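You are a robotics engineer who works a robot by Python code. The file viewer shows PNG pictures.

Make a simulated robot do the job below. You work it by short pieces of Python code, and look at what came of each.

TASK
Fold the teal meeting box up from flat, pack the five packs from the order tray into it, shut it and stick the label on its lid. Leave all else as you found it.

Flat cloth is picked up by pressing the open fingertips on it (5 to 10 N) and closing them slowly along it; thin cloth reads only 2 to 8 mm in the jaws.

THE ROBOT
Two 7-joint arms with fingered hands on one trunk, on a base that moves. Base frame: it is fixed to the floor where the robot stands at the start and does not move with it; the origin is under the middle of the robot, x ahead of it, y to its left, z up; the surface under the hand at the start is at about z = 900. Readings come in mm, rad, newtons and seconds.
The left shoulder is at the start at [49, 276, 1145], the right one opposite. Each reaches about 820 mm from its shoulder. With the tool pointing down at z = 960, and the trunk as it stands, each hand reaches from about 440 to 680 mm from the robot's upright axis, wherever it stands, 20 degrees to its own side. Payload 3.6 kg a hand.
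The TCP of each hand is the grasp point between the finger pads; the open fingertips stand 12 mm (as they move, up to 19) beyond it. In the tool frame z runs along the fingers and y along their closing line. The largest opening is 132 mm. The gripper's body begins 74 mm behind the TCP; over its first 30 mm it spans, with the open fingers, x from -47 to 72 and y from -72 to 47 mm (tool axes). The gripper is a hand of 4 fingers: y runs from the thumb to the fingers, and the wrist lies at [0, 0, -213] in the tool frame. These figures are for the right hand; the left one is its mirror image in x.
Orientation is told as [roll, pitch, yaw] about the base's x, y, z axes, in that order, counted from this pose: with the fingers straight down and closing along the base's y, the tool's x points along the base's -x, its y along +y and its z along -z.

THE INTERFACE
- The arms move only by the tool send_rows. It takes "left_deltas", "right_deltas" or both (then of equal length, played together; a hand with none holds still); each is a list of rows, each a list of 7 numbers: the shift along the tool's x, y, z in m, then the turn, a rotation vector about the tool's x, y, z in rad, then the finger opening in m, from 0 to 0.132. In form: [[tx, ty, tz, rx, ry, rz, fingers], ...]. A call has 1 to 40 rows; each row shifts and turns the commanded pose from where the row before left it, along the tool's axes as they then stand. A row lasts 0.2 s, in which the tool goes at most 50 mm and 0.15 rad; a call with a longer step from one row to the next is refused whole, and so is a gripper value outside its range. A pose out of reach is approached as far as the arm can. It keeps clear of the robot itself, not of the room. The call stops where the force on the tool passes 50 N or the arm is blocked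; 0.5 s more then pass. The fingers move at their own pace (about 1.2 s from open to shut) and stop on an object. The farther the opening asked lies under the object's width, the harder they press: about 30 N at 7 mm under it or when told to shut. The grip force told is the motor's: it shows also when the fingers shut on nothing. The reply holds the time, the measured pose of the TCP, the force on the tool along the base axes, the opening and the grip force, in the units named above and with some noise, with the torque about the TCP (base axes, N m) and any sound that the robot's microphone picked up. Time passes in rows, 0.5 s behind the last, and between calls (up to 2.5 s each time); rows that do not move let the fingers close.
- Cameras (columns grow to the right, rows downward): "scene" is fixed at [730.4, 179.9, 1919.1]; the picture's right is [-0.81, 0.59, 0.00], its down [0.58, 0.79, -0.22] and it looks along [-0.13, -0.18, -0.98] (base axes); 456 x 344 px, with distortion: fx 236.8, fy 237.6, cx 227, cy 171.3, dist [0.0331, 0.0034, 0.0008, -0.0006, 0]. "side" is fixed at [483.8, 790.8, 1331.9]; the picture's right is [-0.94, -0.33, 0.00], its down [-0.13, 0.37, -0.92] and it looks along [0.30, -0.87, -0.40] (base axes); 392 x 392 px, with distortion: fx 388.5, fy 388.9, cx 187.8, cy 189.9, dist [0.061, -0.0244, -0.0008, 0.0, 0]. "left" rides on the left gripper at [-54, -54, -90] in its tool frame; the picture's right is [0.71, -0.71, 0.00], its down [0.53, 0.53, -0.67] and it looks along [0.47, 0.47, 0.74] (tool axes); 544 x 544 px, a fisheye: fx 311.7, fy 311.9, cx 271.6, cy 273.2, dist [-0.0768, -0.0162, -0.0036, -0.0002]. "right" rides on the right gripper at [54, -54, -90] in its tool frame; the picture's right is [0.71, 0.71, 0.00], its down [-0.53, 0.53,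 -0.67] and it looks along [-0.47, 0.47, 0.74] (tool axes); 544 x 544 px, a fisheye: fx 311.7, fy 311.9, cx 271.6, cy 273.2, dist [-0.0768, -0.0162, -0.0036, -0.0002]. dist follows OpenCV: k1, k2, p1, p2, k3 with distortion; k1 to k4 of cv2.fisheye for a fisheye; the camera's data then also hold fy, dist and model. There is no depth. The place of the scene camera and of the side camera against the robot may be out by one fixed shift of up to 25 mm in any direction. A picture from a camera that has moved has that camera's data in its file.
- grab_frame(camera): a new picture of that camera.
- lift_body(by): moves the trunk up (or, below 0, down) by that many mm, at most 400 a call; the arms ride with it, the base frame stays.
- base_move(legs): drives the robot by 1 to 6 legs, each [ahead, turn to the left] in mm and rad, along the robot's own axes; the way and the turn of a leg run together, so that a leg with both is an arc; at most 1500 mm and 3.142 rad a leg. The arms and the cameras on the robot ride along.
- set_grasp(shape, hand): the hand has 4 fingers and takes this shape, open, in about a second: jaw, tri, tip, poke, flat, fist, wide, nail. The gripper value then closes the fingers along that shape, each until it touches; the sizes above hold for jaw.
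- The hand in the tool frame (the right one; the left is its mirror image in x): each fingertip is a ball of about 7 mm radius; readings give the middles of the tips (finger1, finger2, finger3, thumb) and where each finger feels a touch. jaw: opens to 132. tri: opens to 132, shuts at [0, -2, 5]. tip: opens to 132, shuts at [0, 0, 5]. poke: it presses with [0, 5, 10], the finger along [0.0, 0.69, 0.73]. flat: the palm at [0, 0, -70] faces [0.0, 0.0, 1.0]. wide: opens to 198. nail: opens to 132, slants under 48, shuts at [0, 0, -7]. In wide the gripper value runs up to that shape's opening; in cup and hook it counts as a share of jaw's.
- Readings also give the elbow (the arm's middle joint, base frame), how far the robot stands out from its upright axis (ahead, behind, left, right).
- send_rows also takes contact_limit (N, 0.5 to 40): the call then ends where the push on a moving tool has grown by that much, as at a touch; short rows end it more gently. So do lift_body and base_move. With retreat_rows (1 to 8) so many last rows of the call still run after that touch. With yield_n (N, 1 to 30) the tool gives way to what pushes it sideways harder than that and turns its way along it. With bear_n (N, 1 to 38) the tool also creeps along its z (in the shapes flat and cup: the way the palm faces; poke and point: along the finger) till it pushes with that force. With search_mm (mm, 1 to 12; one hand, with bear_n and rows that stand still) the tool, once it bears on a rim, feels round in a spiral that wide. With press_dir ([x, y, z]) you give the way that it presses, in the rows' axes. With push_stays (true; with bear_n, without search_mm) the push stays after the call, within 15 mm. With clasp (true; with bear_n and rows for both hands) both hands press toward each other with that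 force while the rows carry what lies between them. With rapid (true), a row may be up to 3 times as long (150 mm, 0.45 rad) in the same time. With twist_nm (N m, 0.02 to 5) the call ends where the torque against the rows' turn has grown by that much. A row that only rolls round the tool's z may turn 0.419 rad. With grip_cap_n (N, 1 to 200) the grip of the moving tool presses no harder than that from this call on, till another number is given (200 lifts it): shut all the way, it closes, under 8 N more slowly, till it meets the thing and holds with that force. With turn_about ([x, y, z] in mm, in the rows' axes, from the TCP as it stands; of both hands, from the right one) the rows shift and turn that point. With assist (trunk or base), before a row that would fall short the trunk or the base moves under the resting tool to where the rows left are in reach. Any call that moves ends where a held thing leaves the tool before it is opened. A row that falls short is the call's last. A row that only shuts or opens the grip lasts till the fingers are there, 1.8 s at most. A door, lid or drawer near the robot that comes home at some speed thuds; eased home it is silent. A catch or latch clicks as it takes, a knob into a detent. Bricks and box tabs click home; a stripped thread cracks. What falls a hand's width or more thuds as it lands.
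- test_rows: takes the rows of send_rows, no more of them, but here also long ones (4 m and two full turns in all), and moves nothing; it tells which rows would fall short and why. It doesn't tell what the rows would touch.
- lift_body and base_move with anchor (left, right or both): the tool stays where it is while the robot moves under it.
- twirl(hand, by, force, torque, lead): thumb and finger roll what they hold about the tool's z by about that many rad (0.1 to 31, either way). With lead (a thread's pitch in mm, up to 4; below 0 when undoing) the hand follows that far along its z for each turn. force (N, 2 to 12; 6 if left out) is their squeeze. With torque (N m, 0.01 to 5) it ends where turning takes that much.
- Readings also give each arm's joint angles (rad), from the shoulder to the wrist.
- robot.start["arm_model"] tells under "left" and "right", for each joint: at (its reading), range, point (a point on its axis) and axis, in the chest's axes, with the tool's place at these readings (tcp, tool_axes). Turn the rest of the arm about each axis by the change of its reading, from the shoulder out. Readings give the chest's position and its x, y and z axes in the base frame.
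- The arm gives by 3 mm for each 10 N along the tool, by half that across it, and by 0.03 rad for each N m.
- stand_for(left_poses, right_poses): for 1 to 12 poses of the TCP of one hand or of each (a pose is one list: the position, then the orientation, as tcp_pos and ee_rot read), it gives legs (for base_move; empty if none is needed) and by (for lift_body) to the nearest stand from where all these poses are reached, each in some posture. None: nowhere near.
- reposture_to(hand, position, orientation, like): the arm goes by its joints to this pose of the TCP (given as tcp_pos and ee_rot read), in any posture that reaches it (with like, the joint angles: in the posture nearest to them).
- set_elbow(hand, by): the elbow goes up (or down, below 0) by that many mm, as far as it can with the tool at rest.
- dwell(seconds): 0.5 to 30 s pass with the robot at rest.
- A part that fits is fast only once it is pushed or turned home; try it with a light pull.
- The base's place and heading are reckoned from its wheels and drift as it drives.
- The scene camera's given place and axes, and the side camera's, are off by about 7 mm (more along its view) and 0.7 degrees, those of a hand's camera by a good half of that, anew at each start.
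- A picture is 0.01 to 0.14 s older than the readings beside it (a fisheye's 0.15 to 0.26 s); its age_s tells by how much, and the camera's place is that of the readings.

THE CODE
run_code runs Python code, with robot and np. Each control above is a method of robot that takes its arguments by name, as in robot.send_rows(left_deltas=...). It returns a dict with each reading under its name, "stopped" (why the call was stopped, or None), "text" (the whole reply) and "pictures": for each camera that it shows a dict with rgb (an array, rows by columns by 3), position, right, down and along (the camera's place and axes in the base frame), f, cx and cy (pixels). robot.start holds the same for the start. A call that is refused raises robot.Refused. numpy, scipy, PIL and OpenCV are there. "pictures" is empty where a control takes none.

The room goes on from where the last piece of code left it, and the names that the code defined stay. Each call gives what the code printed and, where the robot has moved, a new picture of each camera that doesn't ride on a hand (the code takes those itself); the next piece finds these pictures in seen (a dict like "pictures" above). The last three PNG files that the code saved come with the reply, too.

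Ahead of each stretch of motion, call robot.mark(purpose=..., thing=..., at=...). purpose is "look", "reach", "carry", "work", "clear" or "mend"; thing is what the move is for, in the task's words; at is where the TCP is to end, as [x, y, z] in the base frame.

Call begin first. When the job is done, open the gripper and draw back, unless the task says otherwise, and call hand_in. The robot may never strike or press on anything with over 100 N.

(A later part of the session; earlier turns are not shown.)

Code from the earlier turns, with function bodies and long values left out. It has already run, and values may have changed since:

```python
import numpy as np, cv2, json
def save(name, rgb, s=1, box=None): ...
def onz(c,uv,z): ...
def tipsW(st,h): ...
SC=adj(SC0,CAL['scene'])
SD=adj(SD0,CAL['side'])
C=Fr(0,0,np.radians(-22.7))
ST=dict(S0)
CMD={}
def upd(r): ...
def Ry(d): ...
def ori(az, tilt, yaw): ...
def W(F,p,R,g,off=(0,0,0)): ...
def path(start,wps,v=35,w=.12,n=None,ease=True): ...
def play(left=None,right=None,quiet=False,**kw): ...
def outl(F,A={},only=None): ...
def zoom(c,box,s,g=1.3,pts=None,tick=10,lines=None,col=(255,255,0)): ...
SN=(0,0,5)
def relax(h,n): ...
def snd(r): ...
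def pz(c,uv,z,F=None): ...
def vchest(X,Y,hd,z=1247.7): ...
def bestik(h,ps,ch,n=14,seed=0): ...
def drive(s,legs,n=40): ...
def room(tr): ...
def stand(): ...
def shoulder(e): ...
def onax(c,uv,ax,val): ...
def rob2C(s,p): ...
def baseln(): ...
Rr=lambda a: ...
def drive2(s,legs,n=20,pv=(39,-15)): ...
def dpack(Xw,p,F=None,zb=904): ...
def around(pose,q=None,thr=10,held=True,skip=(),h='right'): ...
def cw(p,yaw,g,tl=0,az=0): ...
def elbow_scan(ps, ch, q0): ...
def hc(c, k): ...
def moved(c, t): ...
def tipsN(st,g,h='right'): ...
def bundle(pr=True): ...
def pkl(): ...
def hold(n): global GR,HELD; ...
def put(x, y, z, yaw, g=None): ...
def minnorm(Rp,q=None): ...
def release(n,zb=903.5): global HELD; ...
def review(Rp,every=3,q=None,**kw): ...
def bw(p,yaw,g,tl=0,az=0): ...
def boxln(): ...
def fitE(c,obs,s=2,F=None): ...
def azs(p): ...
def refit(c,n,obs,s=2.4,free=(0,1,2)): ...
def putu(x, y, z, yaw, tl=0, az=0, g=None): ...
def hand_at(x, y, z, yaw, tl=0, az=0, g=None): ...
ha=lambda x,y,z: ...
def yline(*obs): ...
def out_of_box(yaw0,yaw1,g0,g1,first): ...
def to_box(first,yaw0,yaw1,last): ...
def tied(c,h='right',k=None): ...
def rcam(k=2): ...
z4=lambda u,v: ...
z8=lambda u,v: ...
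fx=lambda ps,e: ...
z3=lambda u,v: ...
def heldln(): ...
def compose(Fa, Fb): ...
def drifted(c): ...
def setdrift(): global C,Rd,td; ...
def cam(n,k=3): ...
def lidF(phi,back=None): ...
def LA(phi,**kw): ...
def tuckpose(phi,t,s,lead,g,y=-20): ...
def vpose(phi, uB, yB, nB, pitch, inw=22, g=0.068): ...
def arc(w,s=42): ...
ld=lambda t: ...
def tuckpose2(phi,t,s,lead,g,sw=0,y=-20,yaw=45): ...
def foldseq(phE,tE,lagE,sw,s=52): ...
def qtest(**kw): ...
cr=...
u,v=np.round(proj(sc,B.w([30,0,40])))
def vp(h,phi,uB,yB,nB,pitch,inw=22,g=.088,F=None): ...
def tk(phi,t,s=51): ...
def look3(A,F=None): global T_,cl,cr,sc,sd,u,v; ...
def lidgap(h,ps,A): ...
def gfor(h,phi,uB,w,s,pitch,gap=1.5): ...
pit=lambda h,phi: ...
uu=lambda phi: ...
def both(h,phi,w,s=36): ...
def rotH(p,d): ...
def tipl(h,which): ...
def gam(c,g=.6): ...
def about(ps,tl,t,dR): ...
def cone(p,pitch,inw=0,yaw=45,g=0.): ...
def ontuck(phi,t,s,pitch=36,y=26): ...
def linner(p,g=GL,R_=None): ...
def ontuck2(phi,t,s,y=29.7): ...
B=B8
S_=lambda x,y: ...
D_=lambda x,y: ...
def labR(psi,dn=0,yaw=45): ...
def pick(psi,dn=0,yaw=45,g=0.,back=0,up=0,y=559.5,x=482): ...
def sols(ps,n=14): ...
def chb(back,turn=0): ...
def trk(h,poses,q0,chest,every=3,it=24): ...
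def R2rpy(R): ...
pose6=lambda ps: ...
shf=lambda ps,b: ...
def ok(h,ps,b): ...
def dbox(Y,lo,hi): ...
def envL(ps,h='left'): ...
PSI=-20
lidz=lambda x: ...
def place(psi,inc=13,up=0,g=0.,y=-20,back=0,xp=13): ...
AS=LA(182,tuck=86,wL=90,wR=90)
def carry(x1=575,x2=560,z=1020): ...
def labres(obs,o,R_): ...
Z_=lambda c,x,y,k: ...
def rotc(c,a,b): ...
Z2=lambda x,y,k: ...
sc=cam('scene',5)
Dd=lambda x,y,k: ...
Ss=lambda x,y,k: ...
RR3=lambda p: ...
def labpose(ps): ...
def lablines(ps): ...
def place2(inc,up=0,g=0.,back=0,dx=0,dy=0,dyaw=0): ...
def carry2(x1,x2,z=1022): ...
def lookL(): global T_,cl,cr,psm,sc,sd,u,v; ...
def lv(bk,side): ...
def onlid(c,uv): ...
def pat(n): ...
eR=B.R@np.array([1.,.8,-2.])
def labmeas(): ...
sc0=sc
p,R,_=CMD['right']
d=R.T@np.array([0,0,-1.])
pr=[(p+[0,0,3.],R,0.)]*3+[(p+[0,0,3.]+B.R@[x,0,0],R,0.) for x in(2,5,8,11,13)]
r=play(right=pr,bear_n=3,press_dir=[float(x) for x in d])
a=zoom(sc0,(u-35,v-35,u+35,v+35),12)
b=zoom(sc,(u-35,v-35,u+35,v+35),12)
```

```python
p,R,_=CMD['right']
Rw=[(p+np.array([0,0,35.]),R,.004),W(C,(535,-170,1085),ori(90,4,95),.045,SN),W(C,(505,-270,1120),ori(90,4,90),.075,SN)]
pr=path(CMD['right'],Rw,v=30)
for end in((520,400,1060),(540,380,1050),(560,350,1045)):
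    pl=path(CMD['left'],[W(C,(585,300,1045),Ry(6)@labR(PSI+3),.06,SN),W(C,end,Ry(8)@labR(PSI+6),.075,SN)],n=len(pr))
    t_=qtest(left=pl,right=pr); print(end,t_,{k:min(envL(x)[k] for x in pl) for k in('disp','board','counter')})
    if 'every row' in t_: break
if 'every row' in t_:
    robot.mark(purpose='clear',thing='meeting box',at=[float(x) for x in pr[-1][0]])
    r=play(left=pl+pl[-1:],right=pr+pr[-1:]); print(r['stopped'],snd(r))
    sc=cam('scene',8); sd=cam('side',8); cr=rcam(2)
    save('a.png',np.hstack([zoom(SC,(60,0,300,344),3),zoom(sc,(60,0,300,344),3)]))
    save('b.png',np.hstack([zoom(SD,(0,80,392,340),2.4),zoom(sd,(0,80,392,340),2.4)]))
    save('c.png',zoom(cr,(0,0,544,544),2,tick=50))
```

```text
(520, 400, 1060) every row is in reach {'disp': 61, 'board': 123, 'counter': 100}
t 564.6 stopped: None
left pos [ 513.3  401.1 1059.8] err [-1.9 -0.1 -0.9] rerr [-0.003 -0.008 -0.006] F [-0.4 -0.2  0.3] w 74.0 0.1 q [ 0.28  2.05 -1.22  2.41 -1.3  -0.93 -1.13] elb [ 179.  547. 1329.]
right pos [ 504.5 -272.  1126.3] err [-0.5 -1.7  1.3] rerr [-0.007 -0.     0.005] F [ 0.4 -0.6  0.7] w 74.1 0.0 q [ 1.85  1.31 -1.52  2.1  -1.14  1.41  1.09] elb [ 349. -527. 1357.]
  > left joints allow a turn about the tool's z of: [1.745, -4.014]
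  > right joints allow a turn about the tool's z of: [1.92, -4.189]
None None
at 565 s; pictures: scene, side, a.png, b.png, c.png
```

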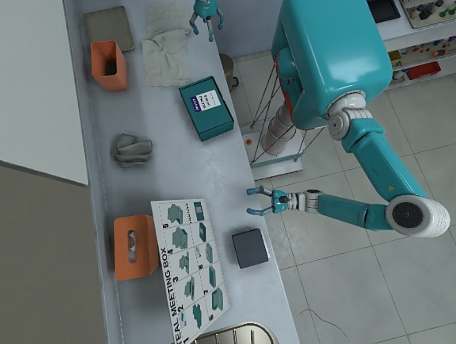

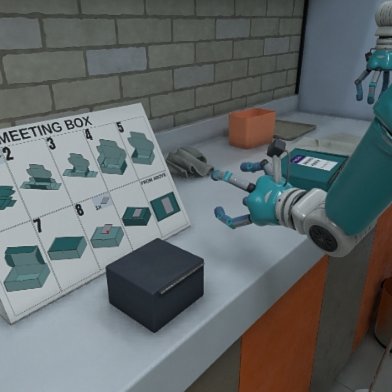

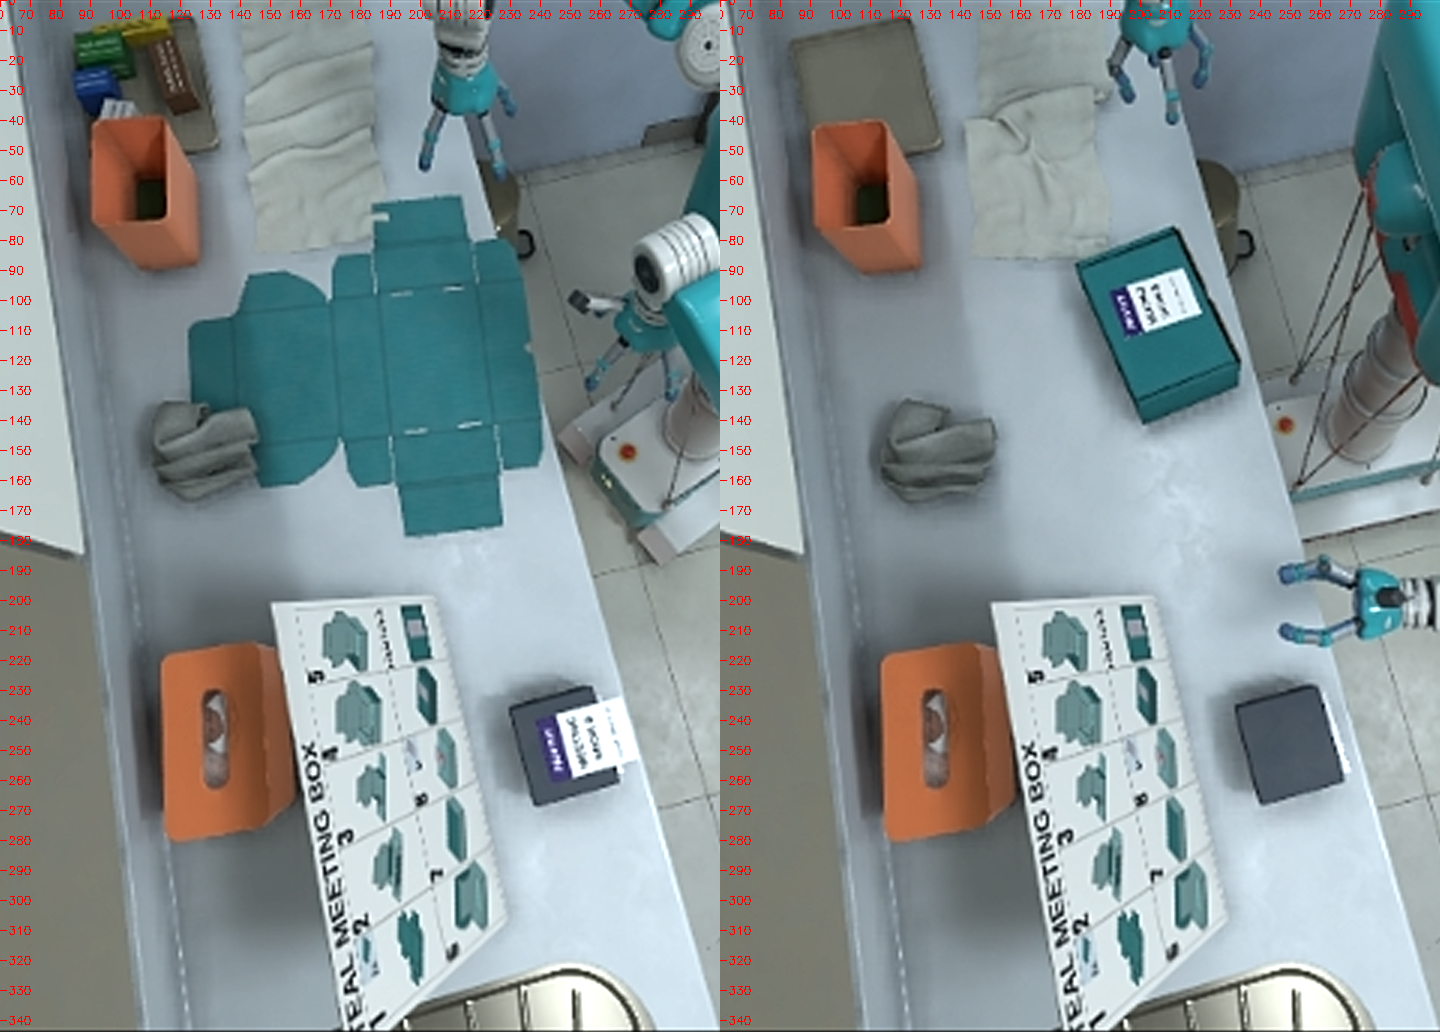

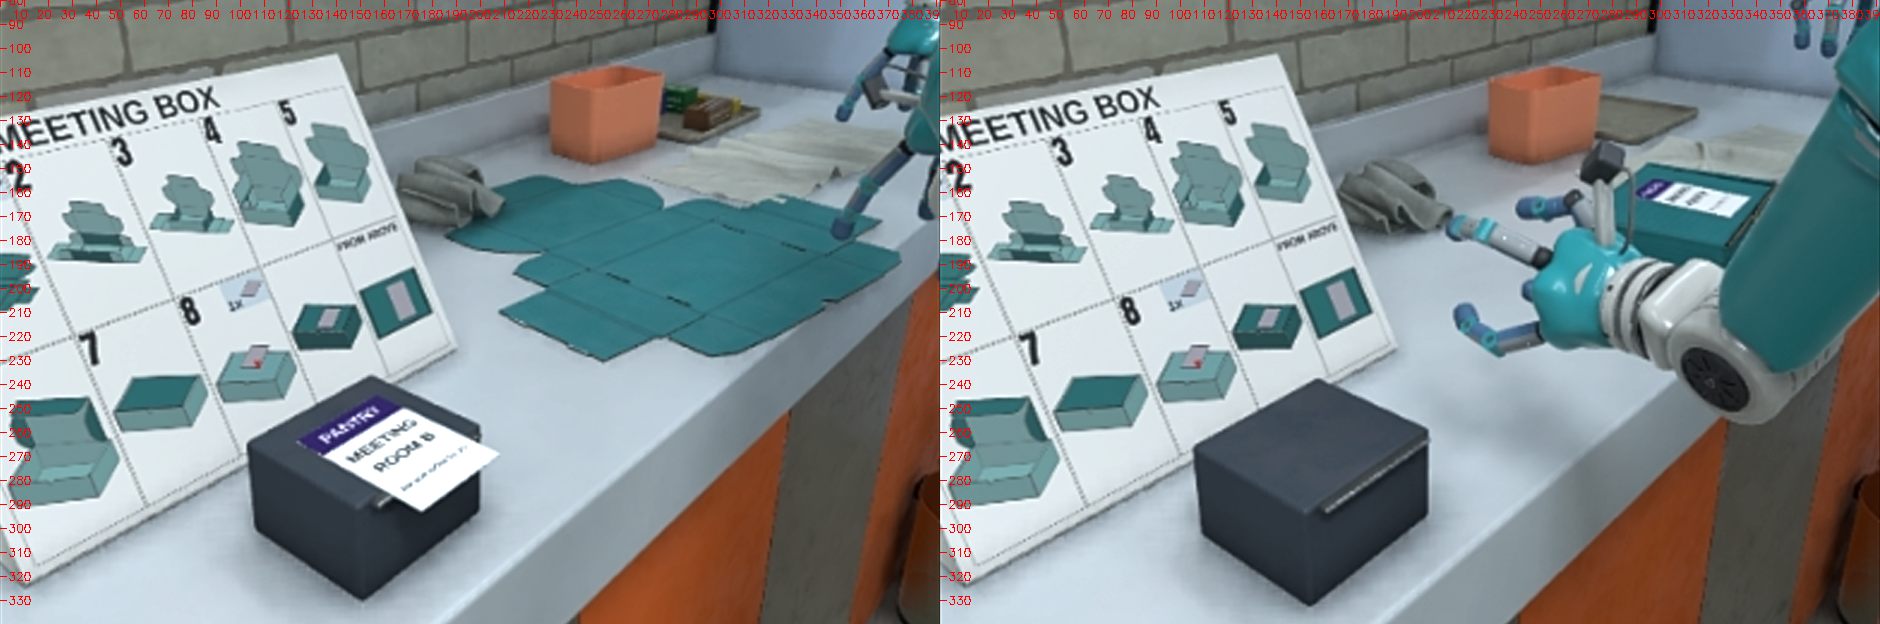

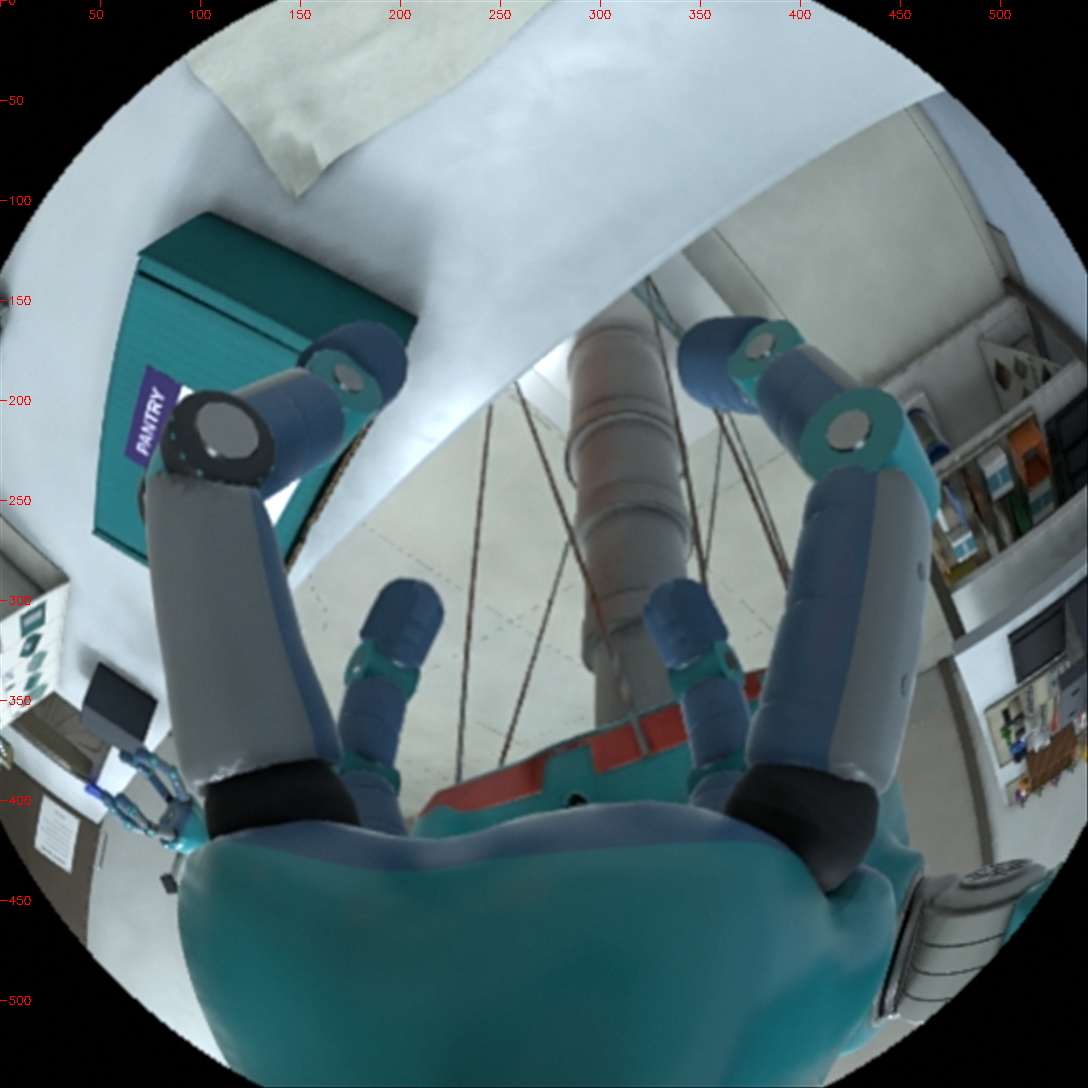

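```python
sd0=sd; cr0=cr
r=upd(robot.dwell(seconds=4)); print(r['stopped'],snd(r))
sd=cam('side',8); sc=cam('scene',8); cr=rcam(2)
save('a.png',np.hstack([zoom(gam(sd0,.8),(275,135,360,195),10),zoom(gam(sd,.8),(275,135,360,195),10)]))
save('b.png',zoom(sc,(u-38,v-38,u+38,v+38),11,lines=outl(B,AS,['lid'])))
```

```text
None None
at 569 s; pictures: scene, side, a.png, b.png
```

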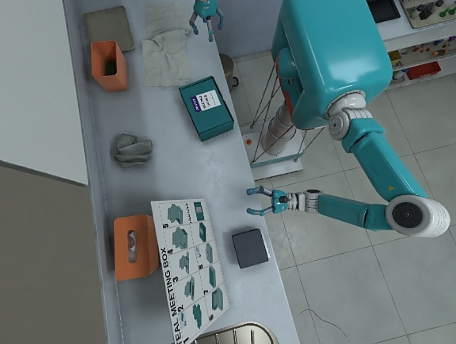

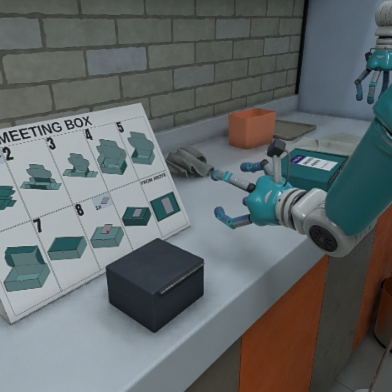

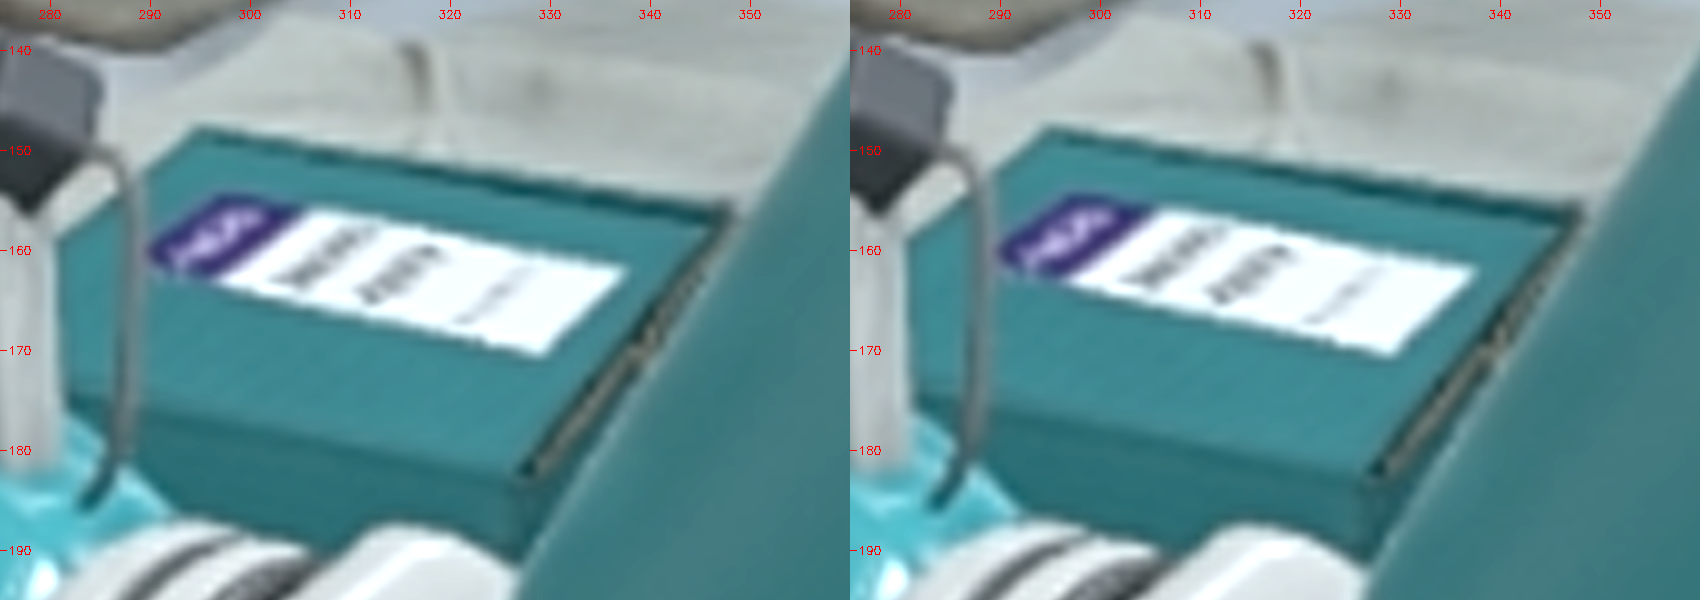

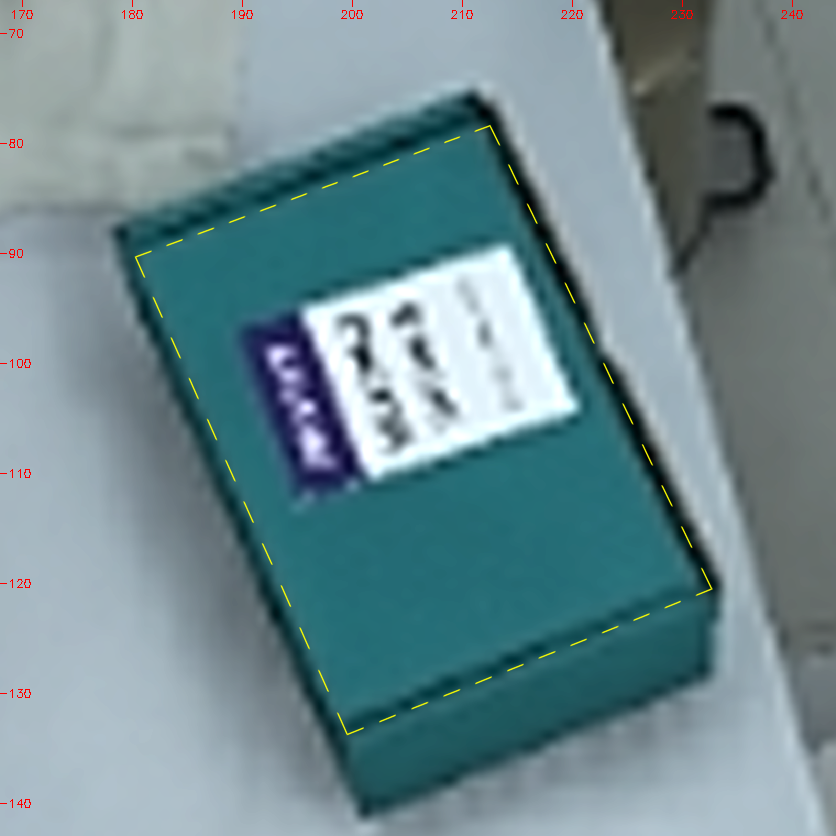

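Request:
hand_in()

```text
Handed in.
```

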